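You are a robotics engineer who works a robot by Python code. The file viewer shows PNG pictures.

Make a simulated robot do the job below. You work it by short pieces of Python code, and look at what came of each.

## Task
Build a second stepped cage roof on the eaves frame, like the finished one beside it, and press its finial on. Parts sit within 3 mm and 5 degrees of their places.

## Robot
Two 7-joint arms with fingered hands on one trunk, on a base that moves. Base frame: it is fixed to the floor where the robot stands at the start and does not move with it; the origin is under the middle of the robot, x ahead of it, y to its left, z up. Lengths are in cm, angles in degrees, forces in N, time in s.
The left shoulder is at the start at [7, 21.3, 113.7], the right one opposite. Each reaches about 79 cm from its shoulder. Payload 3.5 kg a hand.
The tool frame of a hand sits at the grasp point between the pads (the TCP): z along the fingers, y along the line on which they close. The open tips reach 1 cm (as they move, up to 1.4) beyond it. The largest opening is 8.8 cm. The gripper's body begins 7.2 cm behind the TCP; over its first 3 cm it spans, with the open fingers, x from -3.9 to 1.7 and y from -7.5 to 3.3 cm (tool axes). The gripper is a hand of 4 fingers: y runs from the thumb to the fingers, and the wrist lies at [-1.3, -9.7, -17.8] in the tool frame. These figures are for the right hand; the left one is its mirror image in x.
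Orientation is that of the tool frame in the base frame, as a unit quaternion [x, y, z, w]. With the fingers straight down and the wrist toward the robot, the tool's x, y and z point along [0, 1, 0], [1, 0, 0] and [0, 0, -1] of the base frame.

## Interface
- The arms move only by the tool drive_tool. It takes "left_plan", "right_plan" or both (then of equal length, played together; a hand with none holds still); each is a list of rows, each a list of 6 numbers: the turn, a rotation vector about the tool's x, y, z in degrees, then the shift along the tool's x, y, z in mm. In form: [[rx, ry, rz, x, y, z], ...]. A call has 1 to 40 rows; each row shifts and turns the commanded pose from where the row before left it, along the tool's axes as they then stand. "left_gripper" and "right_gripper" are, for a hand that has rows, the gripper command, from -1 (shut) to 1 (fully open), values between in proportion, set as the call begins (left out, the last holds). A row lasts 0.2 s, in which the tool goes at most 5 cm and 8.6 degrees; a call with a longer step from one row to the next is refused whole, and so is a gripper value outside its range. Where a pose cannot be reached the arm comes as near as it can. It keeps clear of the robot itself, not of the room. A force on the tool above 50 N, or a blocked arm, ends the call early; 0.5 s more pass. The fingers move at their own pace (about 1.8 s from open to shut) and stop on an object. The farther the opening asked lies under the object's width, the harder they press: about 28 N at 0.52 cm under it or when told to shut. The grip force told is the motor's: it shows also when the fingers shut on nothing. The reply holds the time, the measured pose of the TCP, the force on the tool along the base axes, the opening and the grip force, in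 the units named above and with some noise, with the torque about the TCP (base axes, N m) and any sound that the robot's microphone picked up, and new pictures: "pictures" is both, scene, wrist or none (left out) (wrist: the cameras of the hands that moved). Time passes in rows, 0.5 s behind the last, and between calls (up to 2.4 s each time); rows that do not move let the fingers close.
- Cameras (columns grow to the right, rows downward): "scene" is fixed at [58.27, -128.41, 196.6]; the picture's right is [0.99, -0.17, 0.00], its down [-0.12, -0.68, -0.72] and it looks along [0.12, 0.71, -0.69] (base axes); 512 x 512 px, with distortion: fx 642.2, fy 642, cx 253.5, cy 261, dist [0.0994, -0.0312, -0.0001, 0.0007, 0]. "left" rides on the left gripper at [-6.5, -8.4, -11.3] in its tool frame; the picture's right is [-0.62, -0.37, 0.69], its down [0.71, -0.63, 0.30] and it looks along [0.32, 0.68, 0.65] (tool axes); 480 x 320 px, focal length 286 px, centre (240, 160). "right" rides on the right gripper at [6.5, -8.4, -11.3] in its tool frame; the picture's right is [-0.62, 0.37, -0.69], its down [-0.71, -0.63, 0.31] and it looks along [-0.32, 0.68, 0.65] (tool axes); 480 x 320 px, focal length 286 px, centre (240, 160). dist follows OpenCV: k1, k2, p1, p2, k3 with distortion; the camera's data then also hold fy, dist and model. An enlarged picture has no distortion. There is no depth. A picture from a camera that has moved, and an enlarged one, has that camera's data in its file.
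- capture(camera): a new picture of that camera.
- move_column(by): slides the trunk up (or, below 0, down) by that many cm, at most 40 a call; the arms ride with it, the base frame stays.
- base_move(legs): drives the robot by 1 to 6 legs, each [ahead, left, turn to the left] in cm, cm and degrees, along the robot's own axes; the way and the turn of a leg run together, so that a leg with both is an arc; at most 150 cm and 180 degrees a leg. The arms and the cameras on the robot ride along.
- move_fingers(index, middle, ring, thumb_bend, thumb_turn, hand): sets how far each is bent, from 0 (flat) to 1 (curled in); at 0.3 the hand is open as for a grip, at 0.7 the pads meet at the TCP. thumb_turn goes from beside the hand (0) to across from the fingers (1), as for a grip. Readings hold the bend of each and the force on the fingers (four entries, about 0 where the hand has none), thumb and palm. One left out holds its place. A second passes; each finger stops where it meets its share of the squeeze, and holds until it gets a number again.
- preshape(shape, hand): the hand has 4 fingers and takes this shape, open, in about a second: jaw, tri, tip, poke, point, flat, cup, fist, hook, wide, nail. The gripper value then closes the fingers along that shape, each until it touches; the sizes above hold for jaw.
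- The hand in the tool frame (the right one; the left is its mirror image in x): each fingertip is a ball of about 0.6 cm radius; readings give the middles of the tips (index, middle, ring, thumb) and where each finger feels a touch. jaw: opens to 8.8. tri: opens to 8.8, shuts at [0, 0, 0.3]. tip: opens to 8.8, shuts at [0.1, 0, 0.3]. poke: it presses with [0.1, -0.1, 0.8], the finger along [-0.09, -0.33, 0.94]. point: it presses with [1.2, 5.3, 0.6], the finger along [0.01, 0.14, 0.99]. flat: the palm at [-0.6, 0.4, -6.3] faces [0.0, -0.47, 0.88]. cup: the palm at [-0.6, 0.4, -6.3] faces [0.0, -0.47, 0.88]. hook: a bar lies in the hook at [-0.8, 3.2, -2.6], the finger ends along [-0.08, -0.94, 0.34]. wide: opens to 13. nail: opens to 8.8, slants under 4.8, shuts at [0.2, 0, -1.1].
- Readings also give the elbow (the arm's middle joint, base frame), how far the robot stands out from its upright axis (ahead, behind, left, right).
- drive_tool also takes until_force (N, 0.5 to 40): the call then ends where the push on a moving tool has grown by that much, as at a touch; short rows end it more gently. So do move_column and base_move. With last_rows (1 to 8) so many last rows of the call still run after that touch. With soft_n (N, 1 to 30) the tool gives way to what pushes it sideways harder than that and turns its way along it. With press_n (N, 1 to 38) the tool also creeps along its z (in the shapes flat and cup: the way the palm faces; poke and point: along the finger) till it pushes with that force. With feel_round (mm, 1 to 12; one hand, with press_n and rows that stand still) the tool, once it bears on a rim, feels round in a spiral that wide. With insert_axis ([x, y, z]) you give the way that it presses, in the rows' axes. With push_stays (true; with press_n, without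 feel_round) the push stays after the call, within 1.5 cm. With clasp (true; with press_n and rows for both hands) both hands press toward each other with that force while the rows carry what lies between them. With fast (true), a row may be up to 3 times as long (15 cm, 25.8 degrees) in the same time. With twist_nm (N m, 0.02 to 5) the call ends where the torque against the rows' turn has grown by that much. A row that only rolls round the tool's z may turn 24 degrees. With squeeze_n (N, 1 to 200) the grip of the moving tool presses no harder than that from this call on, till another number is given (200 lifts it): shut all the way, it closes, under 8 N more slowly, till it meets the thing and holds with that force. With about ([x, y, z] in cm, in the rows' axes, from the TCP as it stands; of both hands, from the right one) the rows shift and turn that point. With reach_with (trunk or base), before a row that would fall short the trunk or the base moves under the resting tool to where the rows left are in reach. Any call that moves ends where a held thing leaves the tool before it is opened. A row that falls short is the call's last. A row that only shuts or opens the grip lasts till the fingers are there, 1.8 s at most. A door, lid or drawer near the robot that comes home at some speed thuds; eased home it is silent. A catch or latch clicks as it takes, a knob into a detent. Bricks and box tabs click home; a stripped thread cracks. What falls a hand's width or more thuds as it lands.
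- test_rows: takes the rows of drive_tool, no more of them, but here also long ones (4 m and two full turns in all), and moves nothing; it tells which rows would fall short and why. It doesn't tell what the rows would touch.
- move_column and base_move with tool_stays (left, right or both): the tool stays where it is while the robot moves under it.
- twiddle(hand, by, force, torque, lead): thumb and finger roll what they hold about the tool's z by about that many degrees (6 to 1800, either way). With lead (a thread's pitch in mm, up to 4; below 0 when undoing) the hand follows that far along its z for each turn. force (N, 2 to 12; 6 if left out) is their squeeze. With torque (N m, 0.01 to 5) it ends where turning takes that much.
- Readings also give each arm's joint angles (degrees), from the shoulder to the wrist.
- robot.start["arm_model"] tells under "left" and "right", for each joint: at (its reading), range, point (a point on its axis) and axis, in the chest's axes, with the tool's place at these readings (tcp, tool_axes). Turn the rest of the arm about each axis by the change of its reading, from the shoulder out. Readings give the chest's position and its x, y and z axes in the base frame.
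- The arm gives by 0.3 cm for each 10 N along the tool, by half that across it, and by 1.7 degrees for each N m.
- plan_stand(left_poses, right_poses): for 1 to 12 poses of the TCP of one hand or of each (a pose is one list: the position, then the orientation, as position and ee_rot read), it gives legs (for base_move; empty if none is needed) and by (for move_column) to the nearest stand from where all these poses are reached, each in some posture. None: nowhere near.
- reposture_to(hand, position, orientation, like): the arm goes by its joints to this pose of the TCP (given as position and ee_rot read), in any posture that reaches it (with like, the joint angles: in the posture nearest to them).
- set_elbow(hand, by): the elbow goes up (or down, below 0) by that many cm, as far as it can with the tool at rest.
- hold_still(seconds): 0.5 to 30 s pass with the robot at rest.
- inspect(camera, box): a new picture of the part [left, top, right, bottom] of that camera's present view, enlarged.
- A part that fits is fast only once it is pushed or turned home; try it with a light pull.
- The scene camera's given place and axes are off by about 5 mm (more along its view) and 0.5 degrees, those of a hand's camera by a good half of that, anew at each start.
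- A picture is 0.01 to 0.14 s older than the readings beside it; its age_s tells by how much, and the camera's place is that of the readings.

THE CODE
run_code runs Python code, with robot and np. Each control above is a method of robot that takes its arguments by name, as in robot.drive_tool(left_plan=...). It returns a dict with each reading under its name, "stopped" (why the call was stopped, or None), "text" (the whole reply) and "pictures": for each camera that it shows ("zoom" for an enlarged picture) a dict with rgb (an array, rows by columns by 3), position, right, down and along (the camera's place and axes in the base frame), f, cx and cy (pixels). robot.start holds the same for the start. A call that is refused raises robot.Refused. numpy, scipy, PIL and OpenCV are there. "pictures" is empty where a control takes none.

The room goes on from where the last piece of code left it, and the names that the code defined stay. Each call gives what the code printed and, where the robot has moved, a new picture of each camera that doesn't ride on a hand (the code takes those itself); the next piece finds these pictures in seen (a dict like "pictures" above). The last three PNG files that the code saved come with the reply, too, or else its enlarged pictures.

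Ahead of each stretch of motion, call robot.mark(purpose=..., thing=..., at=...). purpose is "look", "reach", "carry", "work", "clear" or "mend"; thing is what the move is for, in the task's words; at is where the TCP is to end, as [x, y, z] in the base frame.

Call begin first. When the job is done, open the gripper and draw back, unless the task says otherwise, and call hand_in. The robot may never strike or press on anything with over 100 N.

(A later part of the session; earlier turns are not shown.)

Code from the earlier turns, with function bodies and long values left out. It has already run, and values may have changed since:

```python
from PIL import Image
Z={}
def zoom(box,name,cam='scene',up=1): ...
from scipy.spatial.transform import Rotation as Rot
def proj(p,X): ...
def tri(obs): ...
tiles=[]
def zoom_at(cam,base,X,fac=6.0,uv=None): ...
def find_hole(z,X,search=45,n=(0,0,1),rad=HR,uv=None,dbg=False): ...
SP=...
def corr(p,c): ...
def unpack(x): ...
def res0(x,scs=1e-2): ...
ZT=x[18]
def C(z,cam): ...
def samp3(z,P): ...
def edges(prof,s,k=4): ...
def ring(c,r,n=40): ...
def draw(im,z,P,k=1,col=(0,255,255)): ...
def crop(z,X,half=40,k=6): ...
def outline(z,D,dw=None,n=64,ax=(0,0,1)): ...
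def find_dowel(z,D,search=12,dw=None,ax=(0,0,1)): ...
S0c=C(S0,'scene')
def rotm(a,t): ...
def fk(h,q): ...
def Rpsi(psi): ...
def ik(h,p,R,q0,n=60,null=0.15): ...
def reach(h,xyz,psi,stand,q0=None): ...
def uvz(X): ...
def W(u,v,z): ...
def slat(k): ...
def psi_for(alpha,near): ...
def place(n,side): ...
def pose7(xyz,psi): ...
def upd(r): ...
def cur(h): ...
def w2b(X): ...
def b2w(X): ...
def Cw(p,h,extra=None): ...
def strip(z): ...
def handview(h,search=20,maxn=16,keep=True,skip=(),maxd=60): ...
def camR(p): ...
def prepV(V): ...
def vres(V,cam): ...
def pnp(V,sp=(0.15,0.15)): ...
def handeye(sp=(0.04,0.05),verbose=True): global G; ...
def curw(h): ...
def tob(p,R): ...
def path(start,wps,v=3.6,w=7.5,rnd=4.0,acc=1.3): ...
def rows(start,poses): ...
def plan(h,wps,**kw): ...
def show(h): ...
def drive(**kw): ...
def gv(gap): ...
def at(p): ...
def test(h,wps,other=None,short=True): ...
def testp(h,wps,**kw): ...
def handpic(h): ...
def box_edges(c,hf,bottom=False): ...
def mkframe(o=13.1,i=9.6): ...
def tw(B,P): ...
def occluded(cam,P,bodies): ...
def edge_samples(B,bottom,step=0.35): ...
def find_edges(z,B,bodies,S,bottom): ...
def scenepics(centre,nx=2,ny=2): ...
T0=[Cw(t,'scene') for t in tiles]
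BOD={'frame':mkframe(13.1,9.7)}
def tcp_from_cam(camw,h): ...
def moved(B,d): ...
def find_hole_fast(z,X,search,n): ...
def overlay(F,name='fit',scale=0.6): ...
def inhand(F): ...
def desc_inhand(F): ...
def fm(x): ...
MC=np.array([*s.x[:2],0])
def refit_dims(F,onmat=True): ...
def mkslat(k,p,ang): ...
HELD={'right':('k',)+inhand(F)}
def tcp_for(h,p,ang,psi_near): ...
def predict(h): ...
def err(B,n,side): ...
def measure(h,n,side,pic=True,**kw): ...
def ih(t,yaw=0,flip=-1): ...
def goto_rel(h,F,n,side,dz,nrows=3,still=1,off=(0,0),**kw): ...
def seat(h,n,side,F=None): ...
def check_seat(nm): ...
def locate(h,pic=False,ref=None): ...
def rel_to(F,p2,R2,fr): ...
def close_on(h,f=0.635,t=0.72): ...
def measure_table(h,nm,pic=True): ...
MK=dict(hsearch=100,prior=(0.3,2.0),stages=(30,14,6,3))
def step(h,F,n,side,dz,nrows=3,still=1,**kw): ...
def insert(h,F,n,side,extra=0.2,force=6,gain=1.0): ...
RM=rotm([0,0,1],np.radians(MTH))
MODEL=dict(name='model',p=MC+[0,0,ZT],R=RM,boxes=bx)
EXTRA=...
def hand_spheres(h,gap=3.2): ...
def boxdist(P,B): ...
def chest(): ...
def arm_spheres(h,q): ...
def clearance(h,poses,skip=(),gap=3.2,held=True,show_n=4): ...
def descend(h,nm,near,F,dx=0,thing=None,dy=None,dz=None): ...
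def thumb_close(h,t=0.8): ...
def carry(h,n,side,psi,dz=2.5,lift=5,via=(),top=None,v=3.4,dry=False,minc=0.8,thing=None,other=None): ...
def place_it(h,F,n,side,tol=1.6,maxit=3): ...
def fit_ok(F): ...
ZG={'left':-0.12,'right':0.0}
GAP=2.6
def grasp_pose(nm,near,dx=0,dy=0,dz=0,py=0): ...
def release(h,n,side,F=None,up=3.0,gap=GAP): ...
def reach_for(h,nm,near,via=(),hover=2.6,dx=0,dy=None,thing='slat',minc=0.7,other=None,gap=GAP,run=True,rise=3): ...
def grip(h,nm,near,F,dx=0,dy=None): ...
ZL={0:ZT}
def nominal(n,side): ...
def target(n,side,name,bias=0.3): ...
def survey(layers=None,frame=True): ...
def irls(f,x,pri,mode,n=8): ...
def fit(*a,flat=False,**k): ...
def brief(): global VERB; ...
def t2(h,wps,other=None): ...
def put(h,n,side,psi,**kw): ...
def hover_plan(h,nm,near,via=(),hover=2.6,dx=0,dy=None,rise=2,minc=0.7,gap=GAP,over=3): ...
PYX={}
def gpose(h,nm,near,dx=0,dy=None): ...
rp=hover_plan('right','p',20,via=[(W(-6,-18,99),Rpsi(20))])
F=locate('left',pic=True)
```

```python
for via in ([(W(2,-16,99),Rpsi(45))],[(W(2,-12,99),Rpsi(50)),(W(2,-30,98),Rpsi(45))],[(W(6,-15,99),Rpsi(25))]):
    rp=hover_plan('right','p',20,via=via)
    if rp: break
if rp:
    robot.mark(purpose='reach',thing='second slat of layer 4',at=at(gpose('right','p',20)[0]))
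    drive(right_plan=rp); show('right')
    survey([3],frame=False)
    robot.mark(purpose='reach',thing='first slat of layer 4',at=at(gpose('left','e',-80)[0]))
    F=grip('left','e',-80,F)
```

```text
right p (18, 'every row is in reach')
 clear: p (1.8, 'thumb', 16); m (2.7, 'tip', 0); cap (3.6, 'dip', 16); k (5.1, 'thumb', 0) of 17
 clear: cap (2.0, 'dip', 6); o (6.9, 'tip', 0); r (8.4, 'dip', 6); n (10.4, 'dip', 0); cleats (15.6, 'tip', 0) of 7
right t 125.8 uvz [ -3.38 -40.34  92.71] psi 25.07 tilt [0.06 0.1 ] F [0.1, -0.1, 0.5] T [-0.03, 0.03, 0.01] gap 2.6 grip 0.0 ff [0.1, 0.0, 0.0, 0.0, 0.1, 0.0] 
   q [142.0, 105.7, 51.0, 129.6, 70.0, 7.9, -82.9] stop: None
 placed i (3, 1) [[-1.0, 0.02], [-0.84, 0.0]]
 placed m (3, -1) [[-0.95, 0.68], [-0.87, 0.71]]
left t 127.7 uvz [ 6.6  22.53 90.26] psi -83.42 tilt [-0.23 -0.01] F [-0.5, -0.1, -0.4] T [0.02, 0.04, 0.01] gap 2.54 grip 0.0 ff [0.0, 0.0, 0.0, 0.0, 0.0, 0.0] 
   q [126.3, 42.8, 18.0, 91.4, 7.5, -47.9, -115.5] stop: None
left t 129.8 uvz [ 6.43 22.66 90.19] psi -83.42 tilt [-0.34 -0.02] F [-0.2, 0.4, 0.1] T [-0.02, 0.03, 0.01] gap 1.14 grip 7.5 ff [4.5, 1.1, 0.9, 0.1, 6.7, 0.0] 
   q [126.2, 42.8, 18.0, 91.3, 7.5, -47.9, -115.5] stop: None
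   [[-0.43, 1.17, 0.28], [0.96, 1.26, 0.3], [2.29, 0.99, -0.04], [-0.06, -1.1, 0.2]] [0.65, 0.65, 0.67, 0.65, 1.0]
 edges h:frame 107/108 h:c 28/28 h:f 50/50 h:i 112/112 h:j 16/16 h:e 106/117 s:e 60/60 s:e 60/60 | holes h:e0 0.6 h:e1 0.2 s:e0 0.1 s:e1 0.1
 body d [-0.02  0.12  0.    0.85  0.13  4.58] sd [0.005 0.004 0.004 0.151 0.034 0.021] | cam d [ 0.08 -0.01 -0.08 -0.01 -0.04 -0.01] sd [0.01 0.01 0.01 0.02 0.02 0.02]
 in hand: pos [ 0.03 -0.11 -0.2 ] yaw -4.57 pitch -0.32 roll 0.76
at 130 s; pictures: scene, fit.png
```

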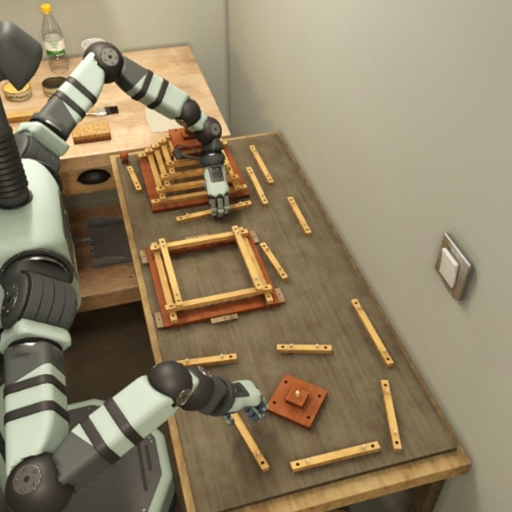

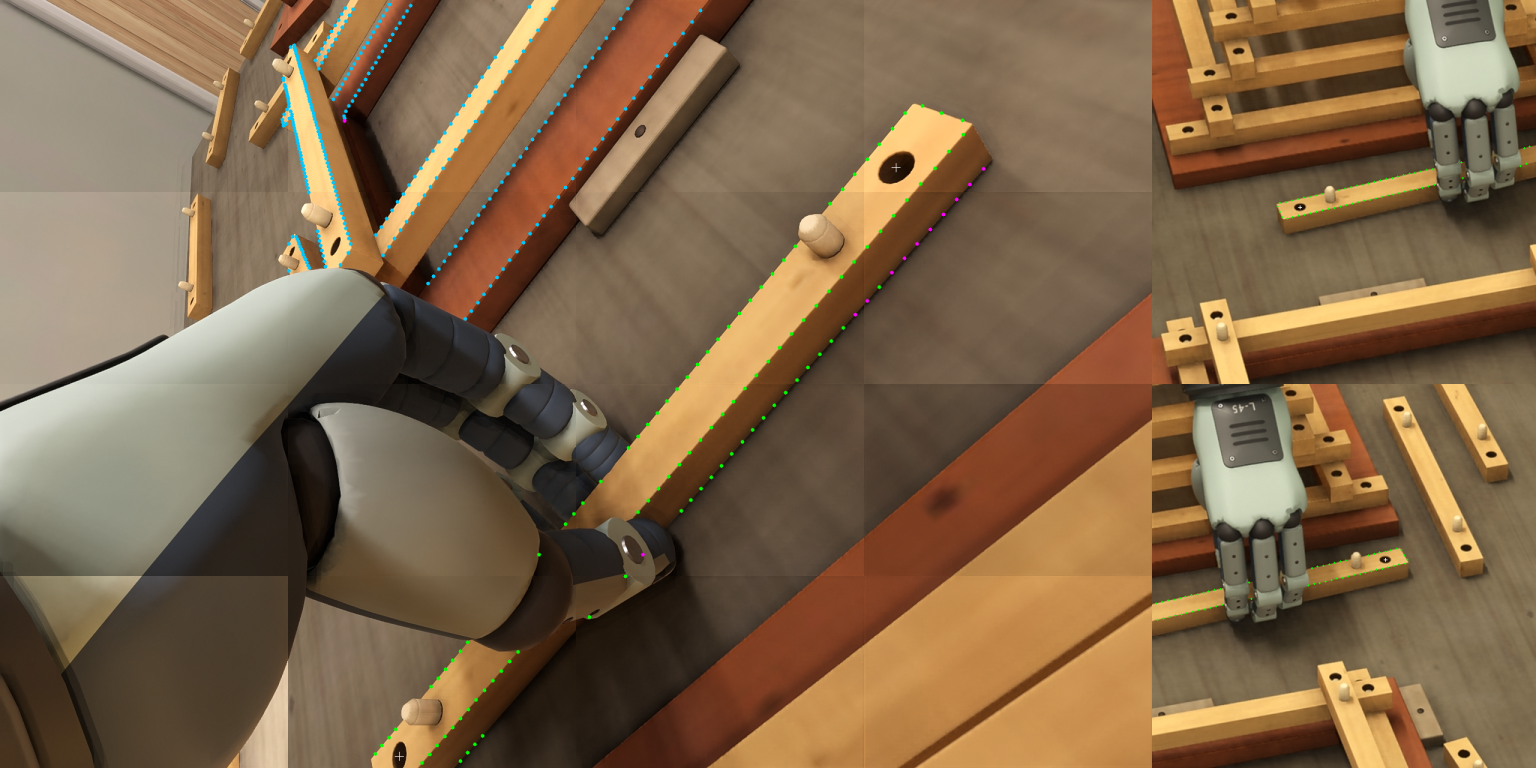

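```python
def insert(h,F,n,side,extra=0.15,force=6):
    dz=F['E'][:,2].mean(); z1=min(dz,1.12)
    pl=goto_rel(h,F,n,side,z1,nrows=1,still=0)
    R2=F['tcp'][1]@Rot.from_rotvec(np.radians(pl[0][:3])).as_matrix()
    sh=nominal(n,side)[0]-target(n,side,None)[0]; sh[2]=0; sh*=min(1,0.12/max(1e-6,np.linalg.norm(sh)))
    tot=z1+extra; st=[0.08,0.14]; m=int(np.ceil((tot-sum(st))/0.23)); st+=[(tot-sum(st))/m]*m
    for i,s in enumerate(st):
        d=np.array([0,0,-s])+(sh/2 if i in(len(st)-3,len(st)-2) else 0); pl.append([0,0,0]+[float(10*x) for x in R2.T@d])
    r=drive(**{h+'_plan':pl+[[0.]*6]},until_force=force); show(h); return measure(h,n,side,**MK)
def place_it(h,F,n,side,tol=1.6,maxit=3):
    for it in range(maxit):
        prev=HELD[h][2].copy()
        F=step(h,F,n,side,1.25,nrows=3 if it==0 else 2)
        e=10*np.linalg.norm(F['E'][:,:2],axis=1).max(); dr=np.degrees(Rot.from_matrix(prev.T@HELD[h][2]).magnitude())
        print(' worst %.2f mm, grip drift %.2f deg'%(e,dr))
        if not fit_ok(F): print('poor fit'); return F,False
        if e<tol and F['E'][:,2].min()>0.93: break
    else: return F,False
    F=insert(h,F,n,side); ok=fit_ok(F) and abs(F['E'][:,2]).max()<0.1 and abs(F['E'][:,:2]).max()<0.2
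    print(' SEATED' if ok else ' NOT SEATED'); return F,ok
def release(h,n,side,F=None,up=3.0,gap=GAP):
    nm=HELD[h][0]; B0=BOD[nm]; B=mkslat(nm,np.r_[B0['p'][:2],ZL[n]],np.degrees(np.arctan2(B0['R'][1,0],B0['R'][0,0]))); B['placed']=(n,side)
    BOD[nm]=B; HELD.pop(h); p,R=curw(h)
    robot.mark(purpose='clear',thing='slat of layer %d'%n,at=at(p+[0,0,up]))
    r=drive(**{h+'_plan':[[0.]*6]*2+rows((p,R),[(p+[0,0,up*t],R) for t in(.12,.5,1)]),h+'_gripper':gv(gap)}); show(h)
F,ok=put('left',4,1,-85,lift=8.5,dz=2.3,top=99.5)
```

```text
(11, 'every row is in reach')
 clear: m (1.2, 'load', 9); i (1.2, 'load', 9); model (1.9, 'cam', 0); f (2.6, 'load', 9) of 10
left t 132.4 uvz [ 0.16  7.79 97.14] psi -88.12 tilt [-0.21 -0.92] F [-0.1, -0.5, -0.8] T [0.02, 0.03, 0.01] gap 1.11 grip 8.1 ff [4.3, 1.1, 1.2, 0.0, 6.6, 0.0] 
   q [137.0, 36.9, 29.8, 115.6, 10.0, -34.2, -98.6] stop: None
   [[-0.33, 1.1, 0.34], [0.96, 1.26, 0.3], [2.29, 0.99, -0.04], [-0.06, -1.1, 0.2]] [0.65, 0.65, 0.67, 0.66, 1.0]
 edges h:frame 101/116 h:k 34/43 h:c 81/81 h:f 68/88 h:i 7/7 h:m 111/114 h:j 17/17 h:o 64/64 h:e 117/123 s:e 55/56 s:e 53/54 | holes h:c0 0.4 h:f0 4.1 h:m1 1.6 h:o1 0.6 h:e0 0.7 h:e1 0.4 s:e0 0.1 s:e1 0.2
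 body d [-0.3  -0.01 -0.01 -0.3  -0.73 -0.8 ] sd [0.003 0.002 0.003 0.151 0.025 0.018] | cam d [ 0.04 -0.1   0.04  0.04 -0.16 -0.01] sd [0.01 0.   0.   0.01 0.02 0.01]
 in hand: pos [ 0.06 -0.13 -0.21] yaw -3.75 pitch -1.10 roll 0.30
 hole errors mm (u,v,z): -end [-0.13 -1.08 20.44] +end [-0.16 -3.31 22.64] roll -0.53
 move [ 0.47 -0.73 -0.73  0.21 -2.21  9.02]
left t 133.3 uvz [ 0.2   8.04 96.31] psi -87.66 tilt [-0.68 -0.24] F [-0.5, 1.6, 0.3] T [-0.02, 0.0, 0.0] gap 1.11 grip 7.9 ff [4.3, 1.3, 1.3, 0.1, 6.7, 0.0] 
   q [136.0, 36.4, 29.3, 115.0, 10.0, -33.6, -98.8] stop: None
   [[-0.33, 1.1, 0.34], [0.96, 1.26, 0.3], [2.29, 0.99, -0.04], [-0.06, -1.1, 0.2]] [0.65, 0.65, 0.67, 0.66, 1.0]
 edges h:frame 102/120 h:k 36/43 h:c 78/79 h:f 73/92 h:i 7/7 h:m 113/118 h:j 22/22 h:o 60/60 h:e 122/124 s:e 56/56 s:e 54/55 | holes h:c0 0.5 h:f0 3.9 h:m1 1.7 h:o1 0.7 h:e0 0.7 h:e1 0.4 s:e0 0.1 s:e1 0.3
 body d [-0.21 -0.04  0.04  0.02  0.06  0.04] sd [0.003 0.002 0.003 0.149 0.025 0.017] | cam d [-0.03 -0.12 -0.08  0.13  0.02  0.06] sd [0.01 0.   0.   0.01 0.01 0.01]
 in hand: pos [ 0.06 -0.13 -0.21] yaw -3.76 pitch -1.11 roll 0.24
 hole errors mm (u,v,z): -end [ 1.34  0.59 13.19] +end [ 1.34 -0.14 14.28] roll 0.08
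 worst 1.47 mm, grip drift 0.06 deg
left t 135.9 uvz [-0.02  8.04 95.05] psi -87.09 tilt [-1.13 -0.6 ] F [0.3, -0.1, 2.9] T [0.02, -0.01, 0.0] gap 1.1 grip 8.3 ff [4.9, 1.2, 1.2, 0.0, 6.9, 0.0] 
   q [133.7, 36.3, 28.9, 114.9, 9.0, -32.2, -99.2] stop: None
 edges h:frame 108/110 h:k 39/46 h:c 74/74 h:f 41/86 h:i 11/11 h:m 112/115 h:j 31/31 h:o 57/57 h:e 119/124 s:e 55/55 s:e 52/55 | holes h:c0 0.3 h:o1 0.8 h:e0 0.6 h:e1 0.9 s:e0 0.1 s:e1 0.2 h:f0 6.6 h:m1 4.4
 body d [-0.15 -0.11 -0.07 -0.08 -0.09 -0.47] sd [0.003 0.002 0.003 0.148 0.025 0.018] | cam d [ 0.03 -0.07 -0.1   0.02 -0.14  0.14] sd [0.01 0.   0.   0.01 0.01 0.01]
 in hand: pos [ 0.08 -0.13 -0.24] yaw -3.40 pitch -1.39 roll 0.17
 hole errors mm (u,v,z): -end [-0.4  -0.32  0.08] +end [-0.4  -0.83  0.09] roll -0.39
 SEATED
at 136 s; pictures: scene, fit.png
```

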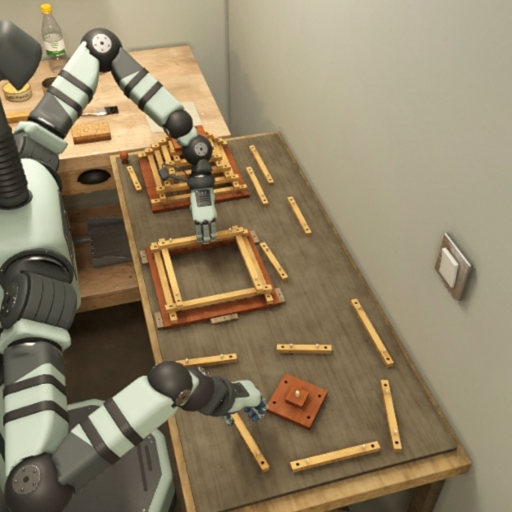

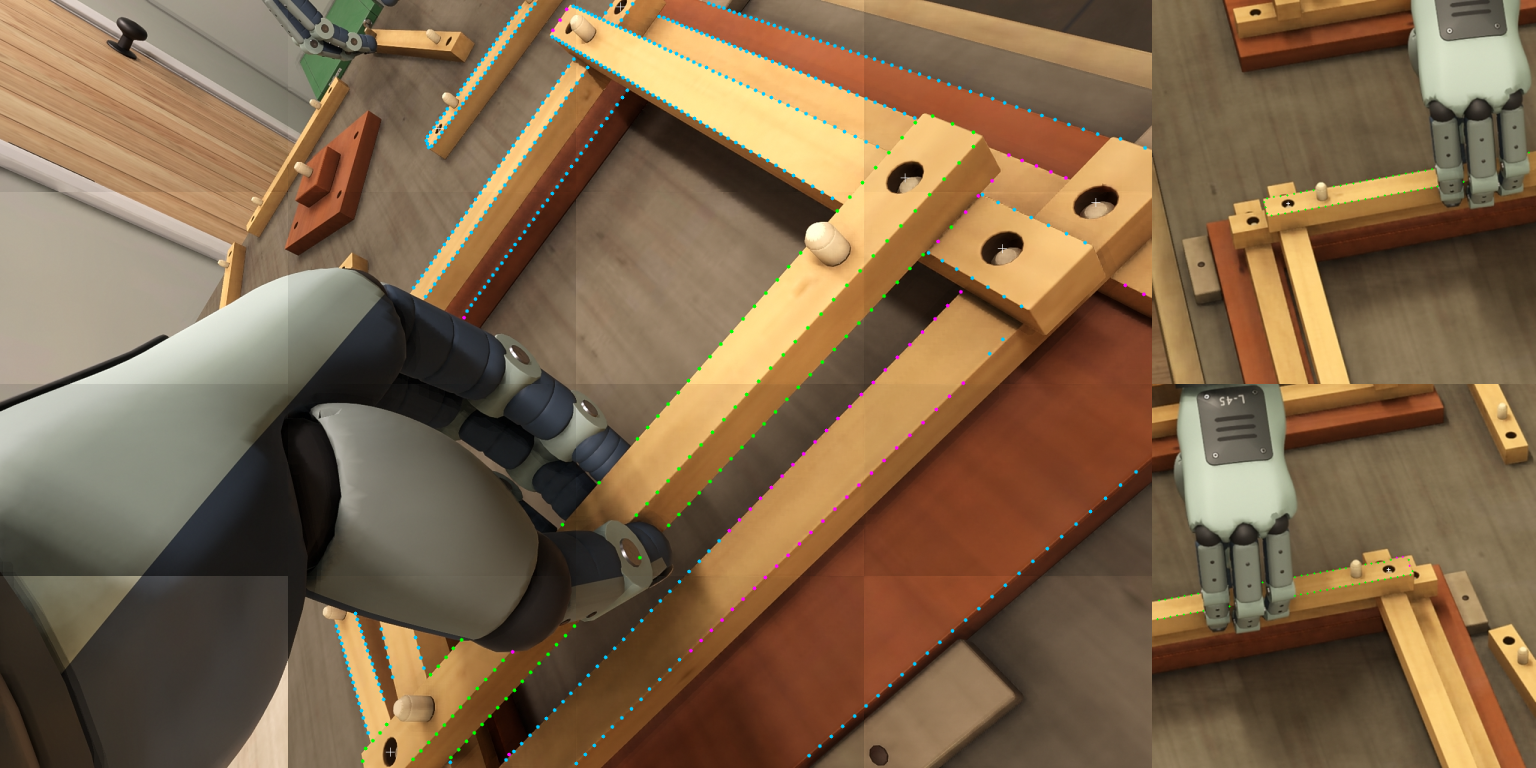

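```python
ztop=ZT+10*1.21
zm=[t for t in T0 if t['box']==(180,115)][0]
for t in T0:
    uv=proj(t,MC+[0,0,ztop+2.5])[0]
    if 0<uv[0]<512 and 0<uv[1]<512: print(t['box'],uv)
zm=Cw(zoom_at('scene',S0c,MC+[0,0,ztop+2]),'scene')
zc=crop(zm,MC+[0,0,ztop+2.5],80,6); im=zc['rgb'].copy()
def sq(c,R,a,b): return c+np.array([[-a,-b,0],[a,-b,0],[a,b,0],[-a,b,0],[-a,-b,0]])@R.T
draw(im,zc,sq(MC+[0,0,ztop],RM,1.8,1.8),col=(0,255,0)); draw(im,zc,sq(MC+[0,0,ztop+1.0],RM,1.8,1.8),col=(0,255,0))
for hh,r_ in((1.0,1.0),(2.9,1.2),(3.7,1.2),(4.6,.1)): draw(im,zc,ring(MC+[0,0,ztop+hh],r_))
Image.fromarray(im).save('z1.png')
CB=EXTRA['cap']; zk=Cw([t for t in tiles if t['box']==(250,325)][0],'scene'); zk=Cw(zoom_at('scene',S0c,CB['p']),'scene'); zc=crop(zk,CB['p'],200,2); im=zc['rgb'].copy()
draw(im,zc,sq(CB['p'],CB['R'],4.7,4.7)); draw(im,zc,sq(CB['p']+[0,0,1],CB['R'],1.8,1.8)); draw(im,zc,ring(CB['p']+[0,0,1],.3)); draw(im,zc,ring(CB['p']+[0,0,1.95],.18))
Image.fromarray(im).save('z2.png')
```

```text
(110, 115) [470.53058737  77.91693803]
(180, 115) [50.52866548 79.56655207]
at 136 s; pictures: z1.png, z2.png
```

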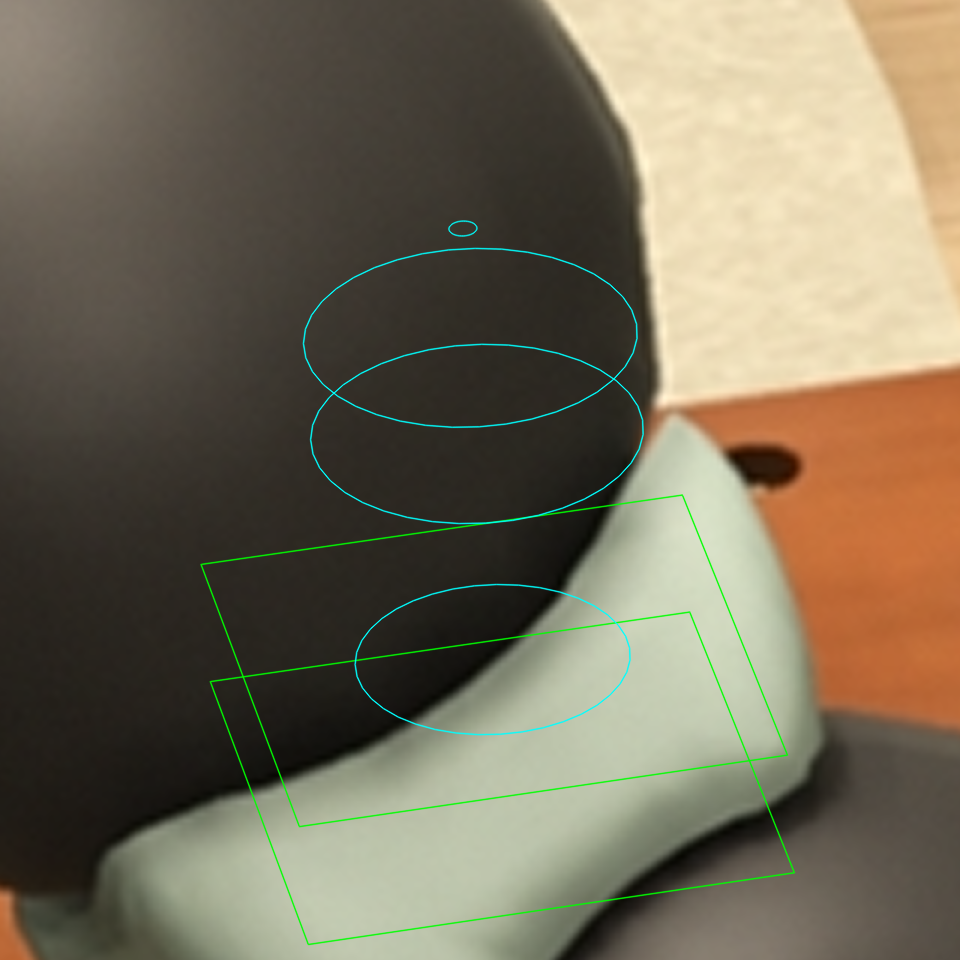

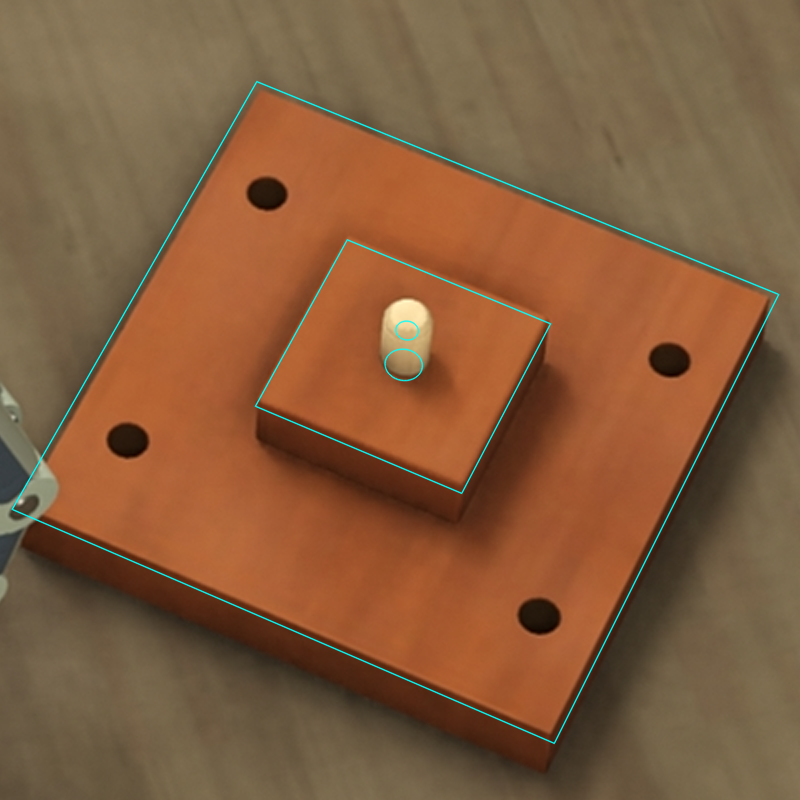

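```python
zm=Cw(Z['m3'],'scene')
zc=crop(zm,MC+[0,0,ztop+2.5],80,6); im=zc['rgb'].copy()
draw(im,zc,sq(MC+[0,0,ztop],RM,1.7,1.7),col=(0,255,0)); draw(im,zc,sq(MC+[0,0,ztop+1.2],RM,1.7,1.7),col=(0,255,0))
for hh,r_ in((1.2,1.0),(3.3,1.2),(4.2,1.2),(5.2,.1)): draw(im,zc,ring(MC+[0,0,ztop+hh],r_))
Image.fromarray(im).save('z1.png')
zc=crop(zk,CB['p']+[0,0,1],100,5); im=zc['rgb'].copy()
draw(im,zc,sq(CB['p'],CB['R'],4.6,4.6)); draw(im,zc,sq(CB['p']+[0,0,1.2],CB['R'],1.7,1.7)); draw(im,zc,sq(CB['p'],CB['R'],1.7,1.7)); 
for hh,r_ in((1.2,.4),(2.3,.4),(2.6,.28)): draw(im,zc,ring(CB['p']+[0,0,hh],r_))
Image.fromarray(im).save('z2.png')
```

```text
at 136 s; pictures: z1.png, z2.png
```

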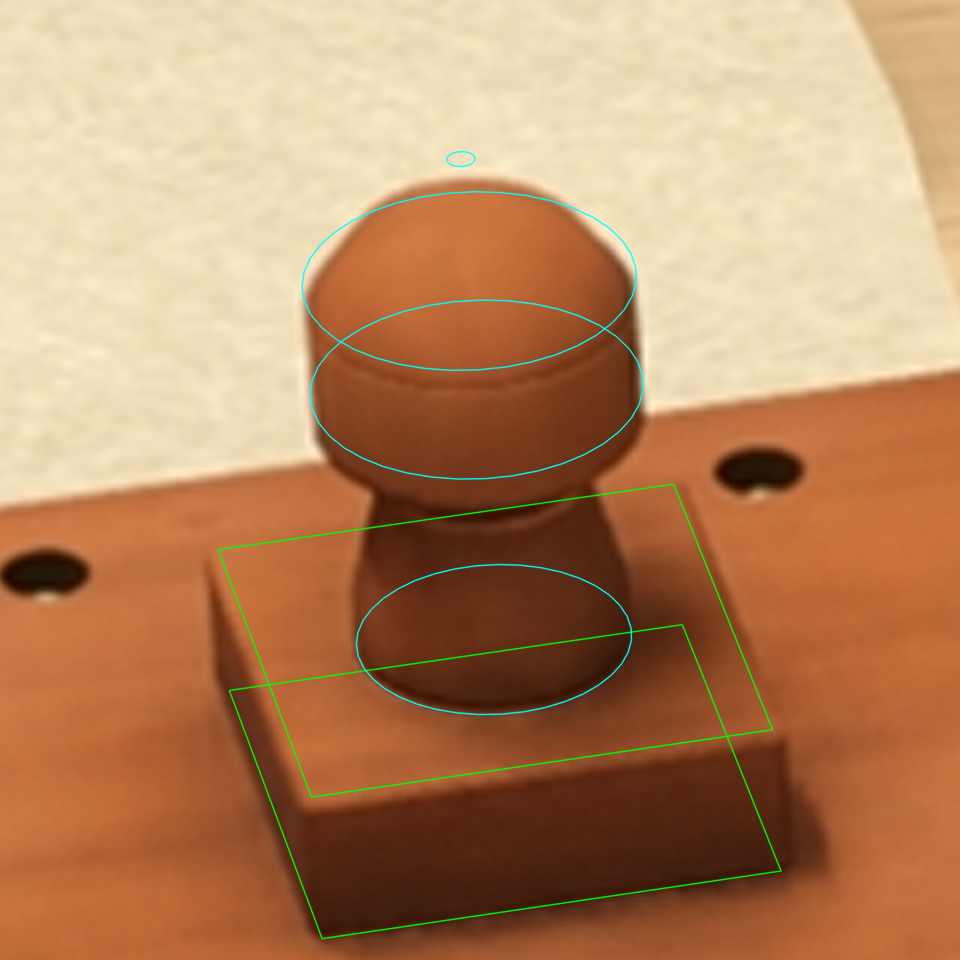

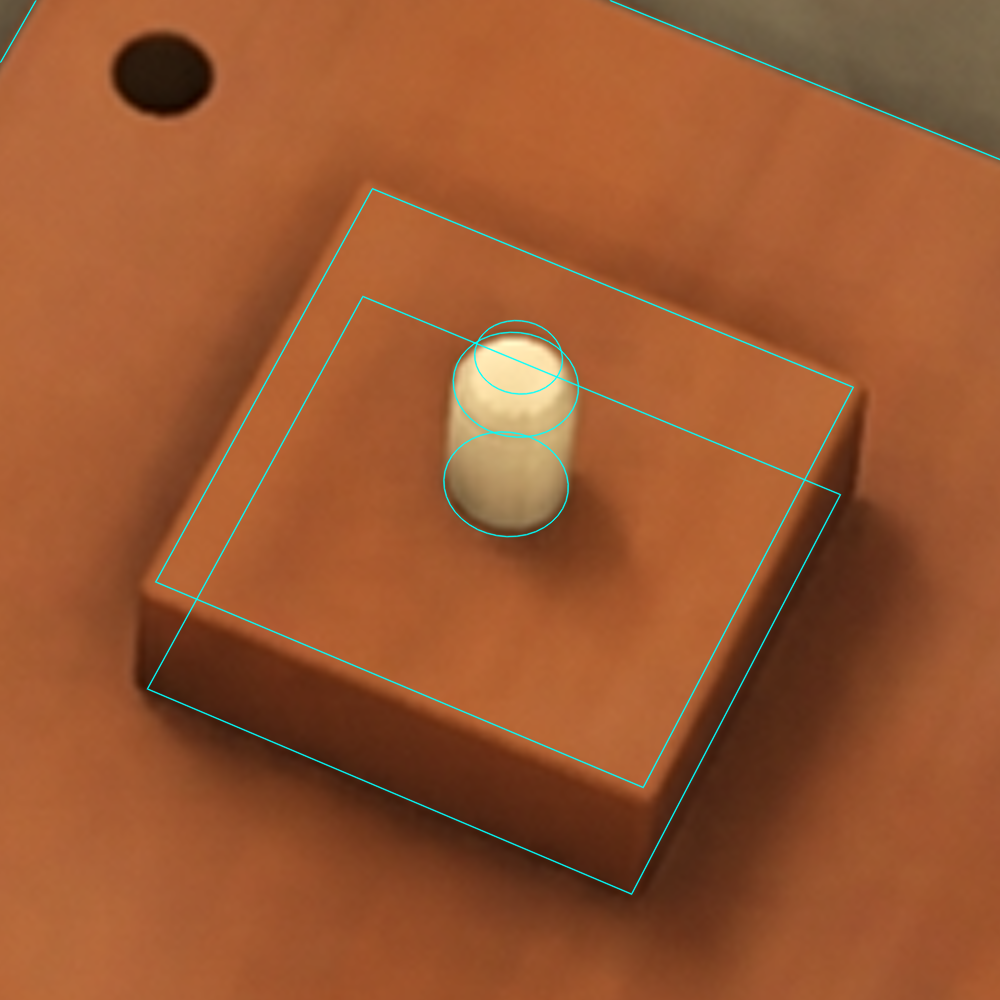

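```python
MODEL['boxes']=MODEL['boxes'][:-3]+[((0,0,12.1-.6),(4.6,4.6,.6)),((0,0,12.1+.6),(1.8,1.8,.6)),((0,0,13.3+1.4),(1.1,1.1,1.4)),((0,0,13.3+3.25),(.6,.6,.45))]
EXTRA['cap']['boxes']=[((0,0,-.6),(4.6,4.6,.6)),((0,0,.6),(1.8,1.8,.6)),((0,0,1.8),(.4,.4,.65))]
release('left',4,1,F)
for py,dx in((-8,0),(0,0),(5,0),(0,-1.5)):
    PYX['b']=py; g=gpose('left','b',0,dx=dx); print(py,dx,end=''); _=clearance('left',[(W(22,18,102),Rpsi(-10)),(g[0]+[0,0,8],g[1]),g],skip=('b',),gap=GAP)
PYX['b']=0
lp=hover_plan('left','b',0,via=[(W(20,17,101),Rpsi(-20))],over=5,hover=4)
```

```text
left t 138.3 uvz [ 0.07  8.06 97.81] psi -87.20 tilt [-1.25 -0.49] F [-0.5, 0.5, -0.8] T [-0.01, 0.01, -0.01] gap 2.47 grip 0.1 ff [0.0, 0.0, 0.0, 0.1, 0.0, 0.0] 
   q [138.1, 36.9, 29.4, 115.1, 10.3, -35.6, -97.0] stop: None
-8 0 clear: d (0.7, 'tip2', 2); model (1.9, 'arm', 2); model (2.3, 'cam', 2); model (3.5, 't3', 2) of 3
0 0 clear: d (0.5, 'tip2', 2); model (2.4, 'arm', 2); model (3.1, 'cam', 2); model (3.5, 't3', 2) of 3
5 0 clear: d (0.3, 'tip2', 2); model (2.9, 'arm', 2); model (3.5, 't3', 2); model (3.7, 'wrist', 2) of 3
0 -1.5 clear: d (0.2, 'tip2', 2); model (2.9, 'arm', 2); model (3.5, 't3', 2); model (3.6, 'cam', 2) of 3
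left b (21, 'every row is in reach')
 clear: e (2.6, 'tip', 0); b (3.1, 'tip', 19); d (3.3, 'thumb', 19); i (4.4, 'tip', 4) of 20
 clear: d (0.5, 'tip2', 6); model (2.4, 'arm', 6); model (3.1, 'cam', 6); model (3.5, 't3', 6); model (3.7, 'wrist', 6) of 7
at 138 s; pictures: scene
```

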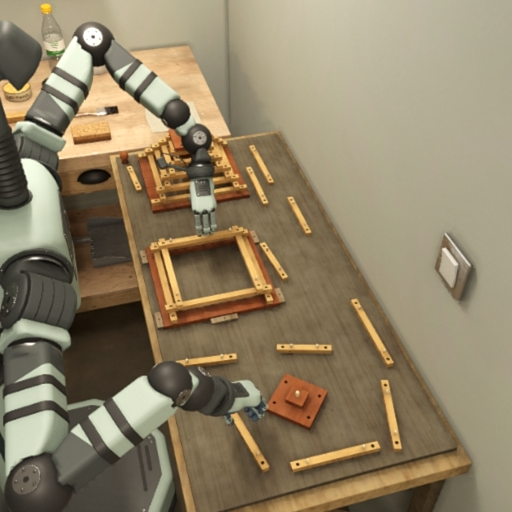

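```python
PYX['b']=-5
lp=hover_plan('left','b',0,via=[(W(20,17,101),Rpsi(-20))],over=5,hover=3.5)
if lp:
    robot.mark(purpose='reach',thing='first slat of layer 5',at=at(gpose('left','b',0)[0]))
    drive(left_plan=lp); show('left')
    survey([2,3,4],frame=False)
    F=locate('right')
    robot.mark(purpose='reach',thing='second slat of layer 4',at=at(gpose('right','p',20)[0]))
    ZG['right']=-0.07
    F=grip('right','p',20,F)
```

```text
left b (21, 'every row is in reach')
 clear: b (2.6, 'tip', 19); e (2.7, 'tip', 0); d (2.9, 'thumb', 19); i (4.4, 'tip', 4) of 20
 clear: d (0.6, 'tip2', 6); model (2.1, 'arm', 6); model (2.5, 'cam', 6); model (3.5, 't3', 6); wall (7.0, 'pip', 3) of 7
left t 143.3 uvz [24.21 39.44 93.74] psi 2.75 tilt [-0.16 -0.17] F [-0.1, 0.5, 0.4] T [0.0, 0.01, 0.01] gap 2.47 grip 0.1 ff [0.0, 0.1, 0.1, 0.0, 0.0, 0.0] 
   q [114.1, 40.2, 26.4, 55.5, 17.7, -25.0, -54.4] stop: None
 placed c (2, -1) [[-0.68, 0.22], [-0.73, -0.29]]
 placed f (2, 1) [[-0.61, 0.44], None]
 placed i (3, 1) [[-0.93, -0.55], None]
 placed m (3, -1) [[-0.92, 0.03], None]
 placed e (4, 1) [[-0.92, 0.55], [-0.87, -0.29]]
 edges h:p 77/77 h:r 17/17 h:q 17/17 h:n 47/47 | holes h:p0 0.2 h:r0 0.1 h:q0 0.4 h:n1 0.2
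 body d [0. 0. 0. 0. 0. 0.] sd [0.3 0.3 0.3 1.  1.  1. ] | cam d [-0.02 -0.24 -0.14  0.01  0.13  0.06] sd [0.01 0.01 0.01 0.01 0.03 0.01]
 tcp by vision [ -3.31 -40.23  92.82] psi 25.24 tilt [0.02 0.08]
right t 144.5 uvz [ -3.54 -40.41  90.4 ] psi 25.73 tilt [0.06 0.1 ] F [-0.2, -0.7, 0.1] T [-0.03, 0.0, 0.01] gap 2.6 grip 0.1 ff [0.0, 0.0, 0.0, 0.0, 0.0, 0.0] 
   q [138.0, 106.9, 48.8, 128.5, 64.7, 10.0, -87.4] stop: None
right t 146.7 uvz [ -3.55 -40.4   90.41] psi 25.73 tilt [-0.1   0.06] F [1.1, 0.7, -0.3] T [0.02, -0.01, 0.03] gap 1.26 grip 8.0 ff [4.3, 0.8, 1.1, 0.0, 6.3, 0.1] 
   q [138.1, 107.0, 48.8, 128.5, 64.7, 10.0, -87.4] stop: None
   [[0.48, 1.1, 0.34], [-0.89, 1.11, 0.29], [-2.3, 0.86, -0.01], [0.0, -1.16, 0.26]] [0.65, 0.66, 0.68, 0.64, 1.0]
 edges h:r 21/21 h:q 23/23 h:n 22/22 h:p 108/108 s:p 21/21 s:p 54/54 | holes h:r0 1.2 h:q0 0.2 h:n1 0.2 h:p0 0.5 s:p1 0.1
 body d [-0.01  0.06 -0.04 -0.53  1.34 -0.97] sd [0.005 0.012 0.018 0.09  0.143 0.045] | cam d [-0.06 -0.22 -0.17 -0.04  0.08  0.09] sd [0.02 0.02 0.01 0.03 0.03 0.02]
 in hand: pos [ 0.11 -0.25  0.07] yaw 7.62 pitch 0.17 roll 1.46
at 147 s; pictures: scene, fit.png
```

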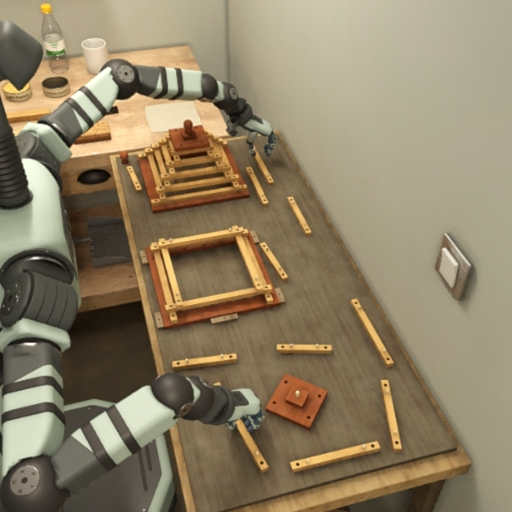

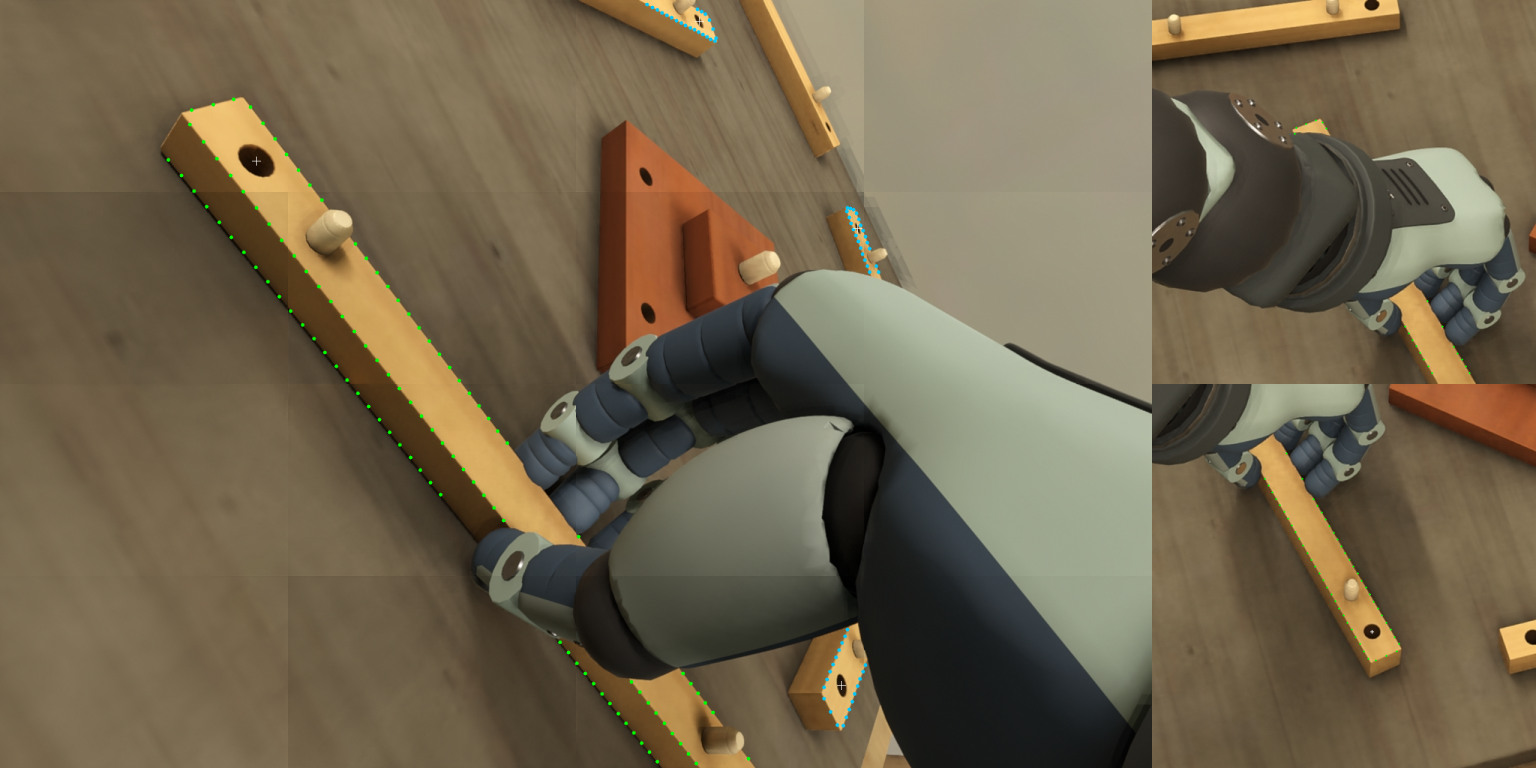

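```python
F,ok=put('right',4,-1,100,lift=7,dz=2.3,top=99.5)
```

```text
(17, 'every row is in reach')
 clear: i (1.2, 'load', 14); m (1.2, 'load', 14); c (2.7, 'load', 14); k (3.9, 'load', 14) of 15
right t 151.1 uvz [ 0.03 -7.91 97.36] psi 103.83 tilt [0.19 1.29] F [-0.2, 0.7, 0.9] T [-0.01, 0.02, -0.03] gap 1.18 grip 7.7 ff [4.0, 0.9, 1.1, 0.0, 6.1, 0.0] 
   q [120.0, 35.4, 58.8, 113.1, 28.7, -26.9, -97.3] stop: None
   [[0.48, 1.1, 0.34], [-0.86, 1.0, 0.15], [-2.3, 0.86, -0.01], [0.02, -1.18, 0.25]] [0.66, 0.67, 0.68, 0.65, 1.0]
 edges h:frame 79/97 h:k 41/41 h:c 83/83 h:f 10/10 h:i 4/4 h:m 91/91 h:e 72/72 h:j 15/15 h:p 106/107 s:p 32/32 | holes h:e0 0.4 h:p0 0.3 s:p1 0.4 h:c0 0.6 h:m0 0.5
 body d [-0.1   0.37  0.09  1.26  0.21  1.26] sd [0.008 0.009 0.011 0.148 0.152 0.119] | cam d [ 0.11 -0.45  0.23  0.02  0.17 -0.01] sd [0.01 0.   0.   0.01 0.02 0.01]
 in hand: pos [ 0.07 -0.32  0.05] yaw 6.43 pitch 0.19 roll 0.12
 hole errors mm (u,v,z): -end [-0.19  1.87 21.32] +end [-0.21  5.13 22.68] roll 1.08
 move [ 1.03  0.54  1.05  0.09 -3.42  9.51]
right t 152.0 uvz [-0.02 -8.32 96.4 ] psi 103.02 tilt [-0.05  0.46] F [-0.3, -0.9, -0.8] T [-0.01, 0.0, 0.0] gap 1.18 grip 8.2 ff [4.1, 0.9, 1.1, 0.0, 6.1, 0.1] 
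   q [119.3, 35.3, 57.8, 113.2, 28.8, -25.9, -97.4] stop: None
   [[0.48, 1.1, 0.34], [-0.86, 1.0, 0.15], [-2.3, 0.86, -0.01], [0.02, -1.18, 0.25]] [0.66, 0.67, 0.68, 0.65, 1.0]
 edges h:frame 93/113 h:k 44/44 h:c 89/89 h:f 42/42 h:i 6/6 h:m 91/91 h:e 74/74 h:j 19/19 h:p 112/112 s:p 34/34 | holes h:e0 0.3 h:p0 0.2 s:p1 0.5 h:c0 0.5 h:m0 0.5
 body d [-0.07  0.43  0.03 -0.12  0.04  0.04] sd [0.008 0.009 0.011 0.147 0.14  0.109] | cam d [ 0.19 -0.4   0.26  0.1   0.    0.05] sd [0.01 0.   0.   0.01 0.02 0.01]
 in hand: pos [ 0.07 -0.32  0.05] yaw 6.45 pitch 0.22 roll 0.12
 hole errors mm (u,v,z): -end [ 0.03 -1.15 11.81] +end [ 0.03 -0.45 12.24] roll 0.25
 worst 1.15 mm, grip drift 0.04 deg
right t 154.0 uvz [ 0.15 -8.28 95.12] psi 103.01 tilt [-0.23 -0.03] F [0.8, -0.2, 2.0] T [0.01, 0.01, 0.0] gap 1.2 grip 8.2 ff [4.1, 1.0, 1.1, 0.0, 6.5, 0.0] 
   q [117.9, 34.2, 57.0, 112.4, 28.2, -24.8, -98.1] stop: None
 edges h:frame 53/83 h:k 13/37 h:c 67/90 h:f 35/35 h:i 4/11 h:m 73/92 h:e 67/67 h:j 21/26 h:p 96/108 s:p 33/36 | holes h:e0 1.3 h:p0 0.1 s:p1 3.3 h:c0 1.6 h:m0 2.5
 body d [-0.3   0.44  0.09  0.95 -1.16 -1.  ] sd [0.011 0.012 0.016 0.156 0.157 0.121] | cam d [-0.11 -0.66  0.13  0.28 -0.27 -0.08] sd [0.01 0.01 0.   0.01 0.02 0.01]
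 in hand: pos [ 0.1  -0.36 -0.03] yaw 7.15 pitch 1.17 roll -0.56
 hole errors mm (u,v,z): -end [-0.25  1.38 -2.14] +end [-0.32 -1.28  1.77] roll 0.73
 NOT SEATED
at 154 s; pictures: scene, fit.png
```

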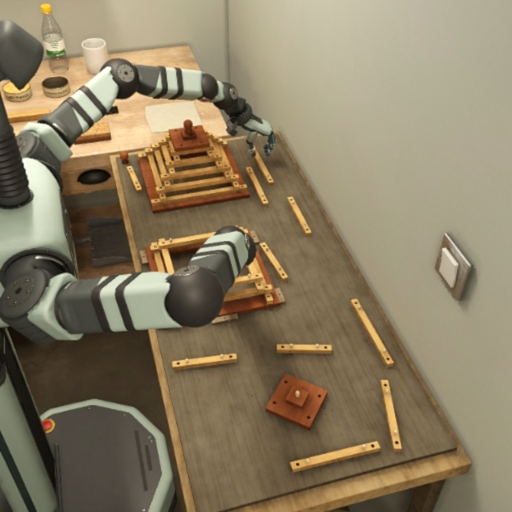

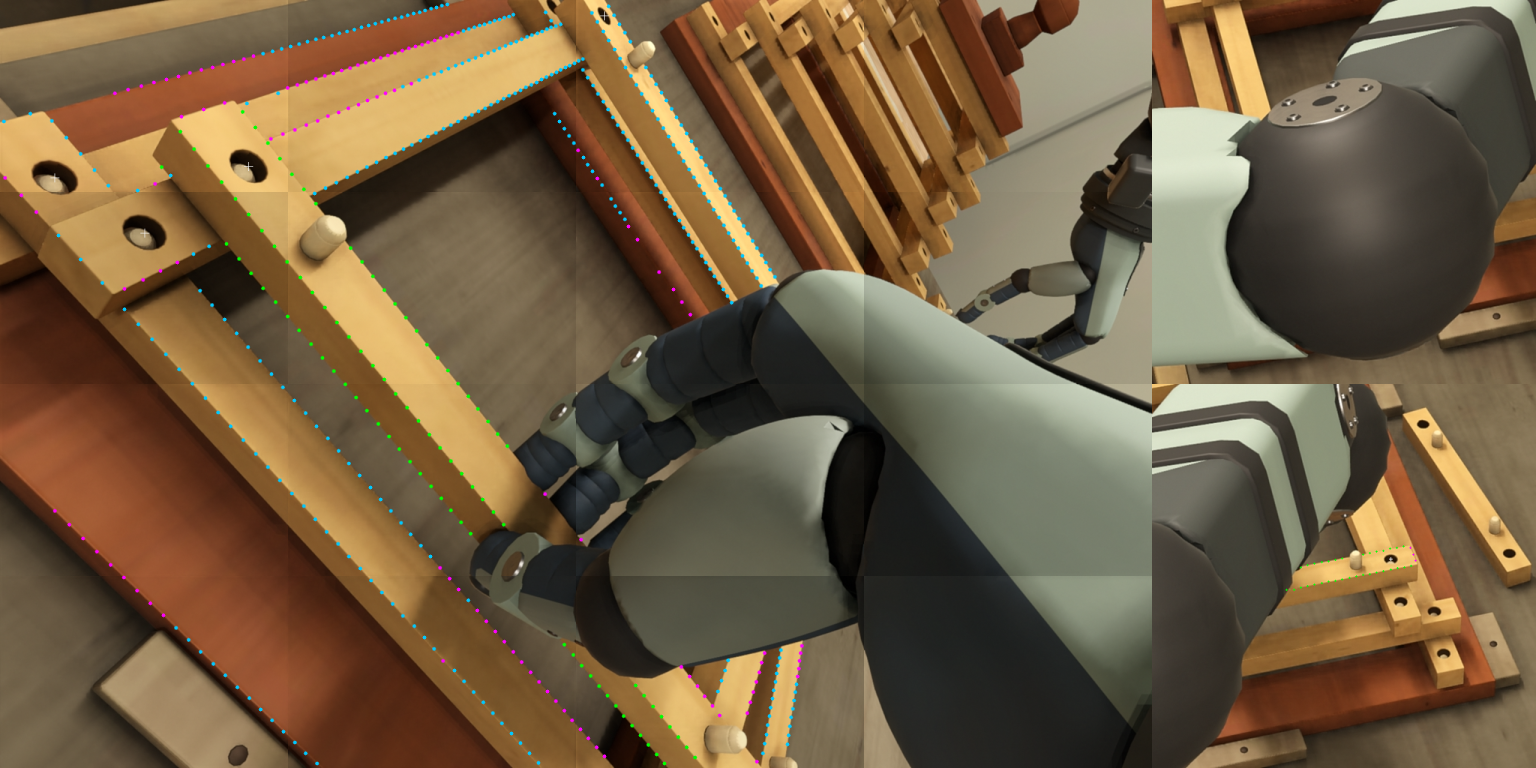

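```python
def refit_frame_only(h,F,n,side):
    nm=HELD[h][0]
    for k,B in BOD.items():
        if k in SP and 'placed' in B: B['track']=False
    try: F2=fit(F['hpic'],F['sp'],nm,hsearch=40,prior=(0.3,2.0),stages=(20,10,5,3),camprior=(0.25,0.15))
    finally:
        for B in BOD.values(): B.pop('track',None)
    F2['hpic']=F['hpic']; BOD[nm]=F2['B']; HELD[h]=(nm,)+inhand(F2); desc_inhand(F2); F2['E']=err(F2['B'],n,side); return F2
F=refit_frame_only('right',F,4,-1); overlay(F)
```

```text
edges h:frame 74/93 h:j 27/27 h:p 113/113 s:p 35/36 | holes h:p0 0.3 s:p1 1.2
 body d [ 0.16  0.11 -0.07 -0.65  1.53  1.34] sd [0.015 0.016 0.014 0.155 0.181 0.134] | cam d [ 0.19 -0.51  0.12  0.06  0.39  0.13] sd [0.03 0.02 0.01 0.03 0.06 0.03]
 in hand: pos [ 0.07 -0.27  0.11] yaw 6.29 pitch -0.11 roll -0.68
 hole errors mm (u,v,z): -end [ 1.08  0.12 -0.35] +end [ 1.07  1.68 -1.44] roll 0.25
at 154 s; pictures: fit.png
```

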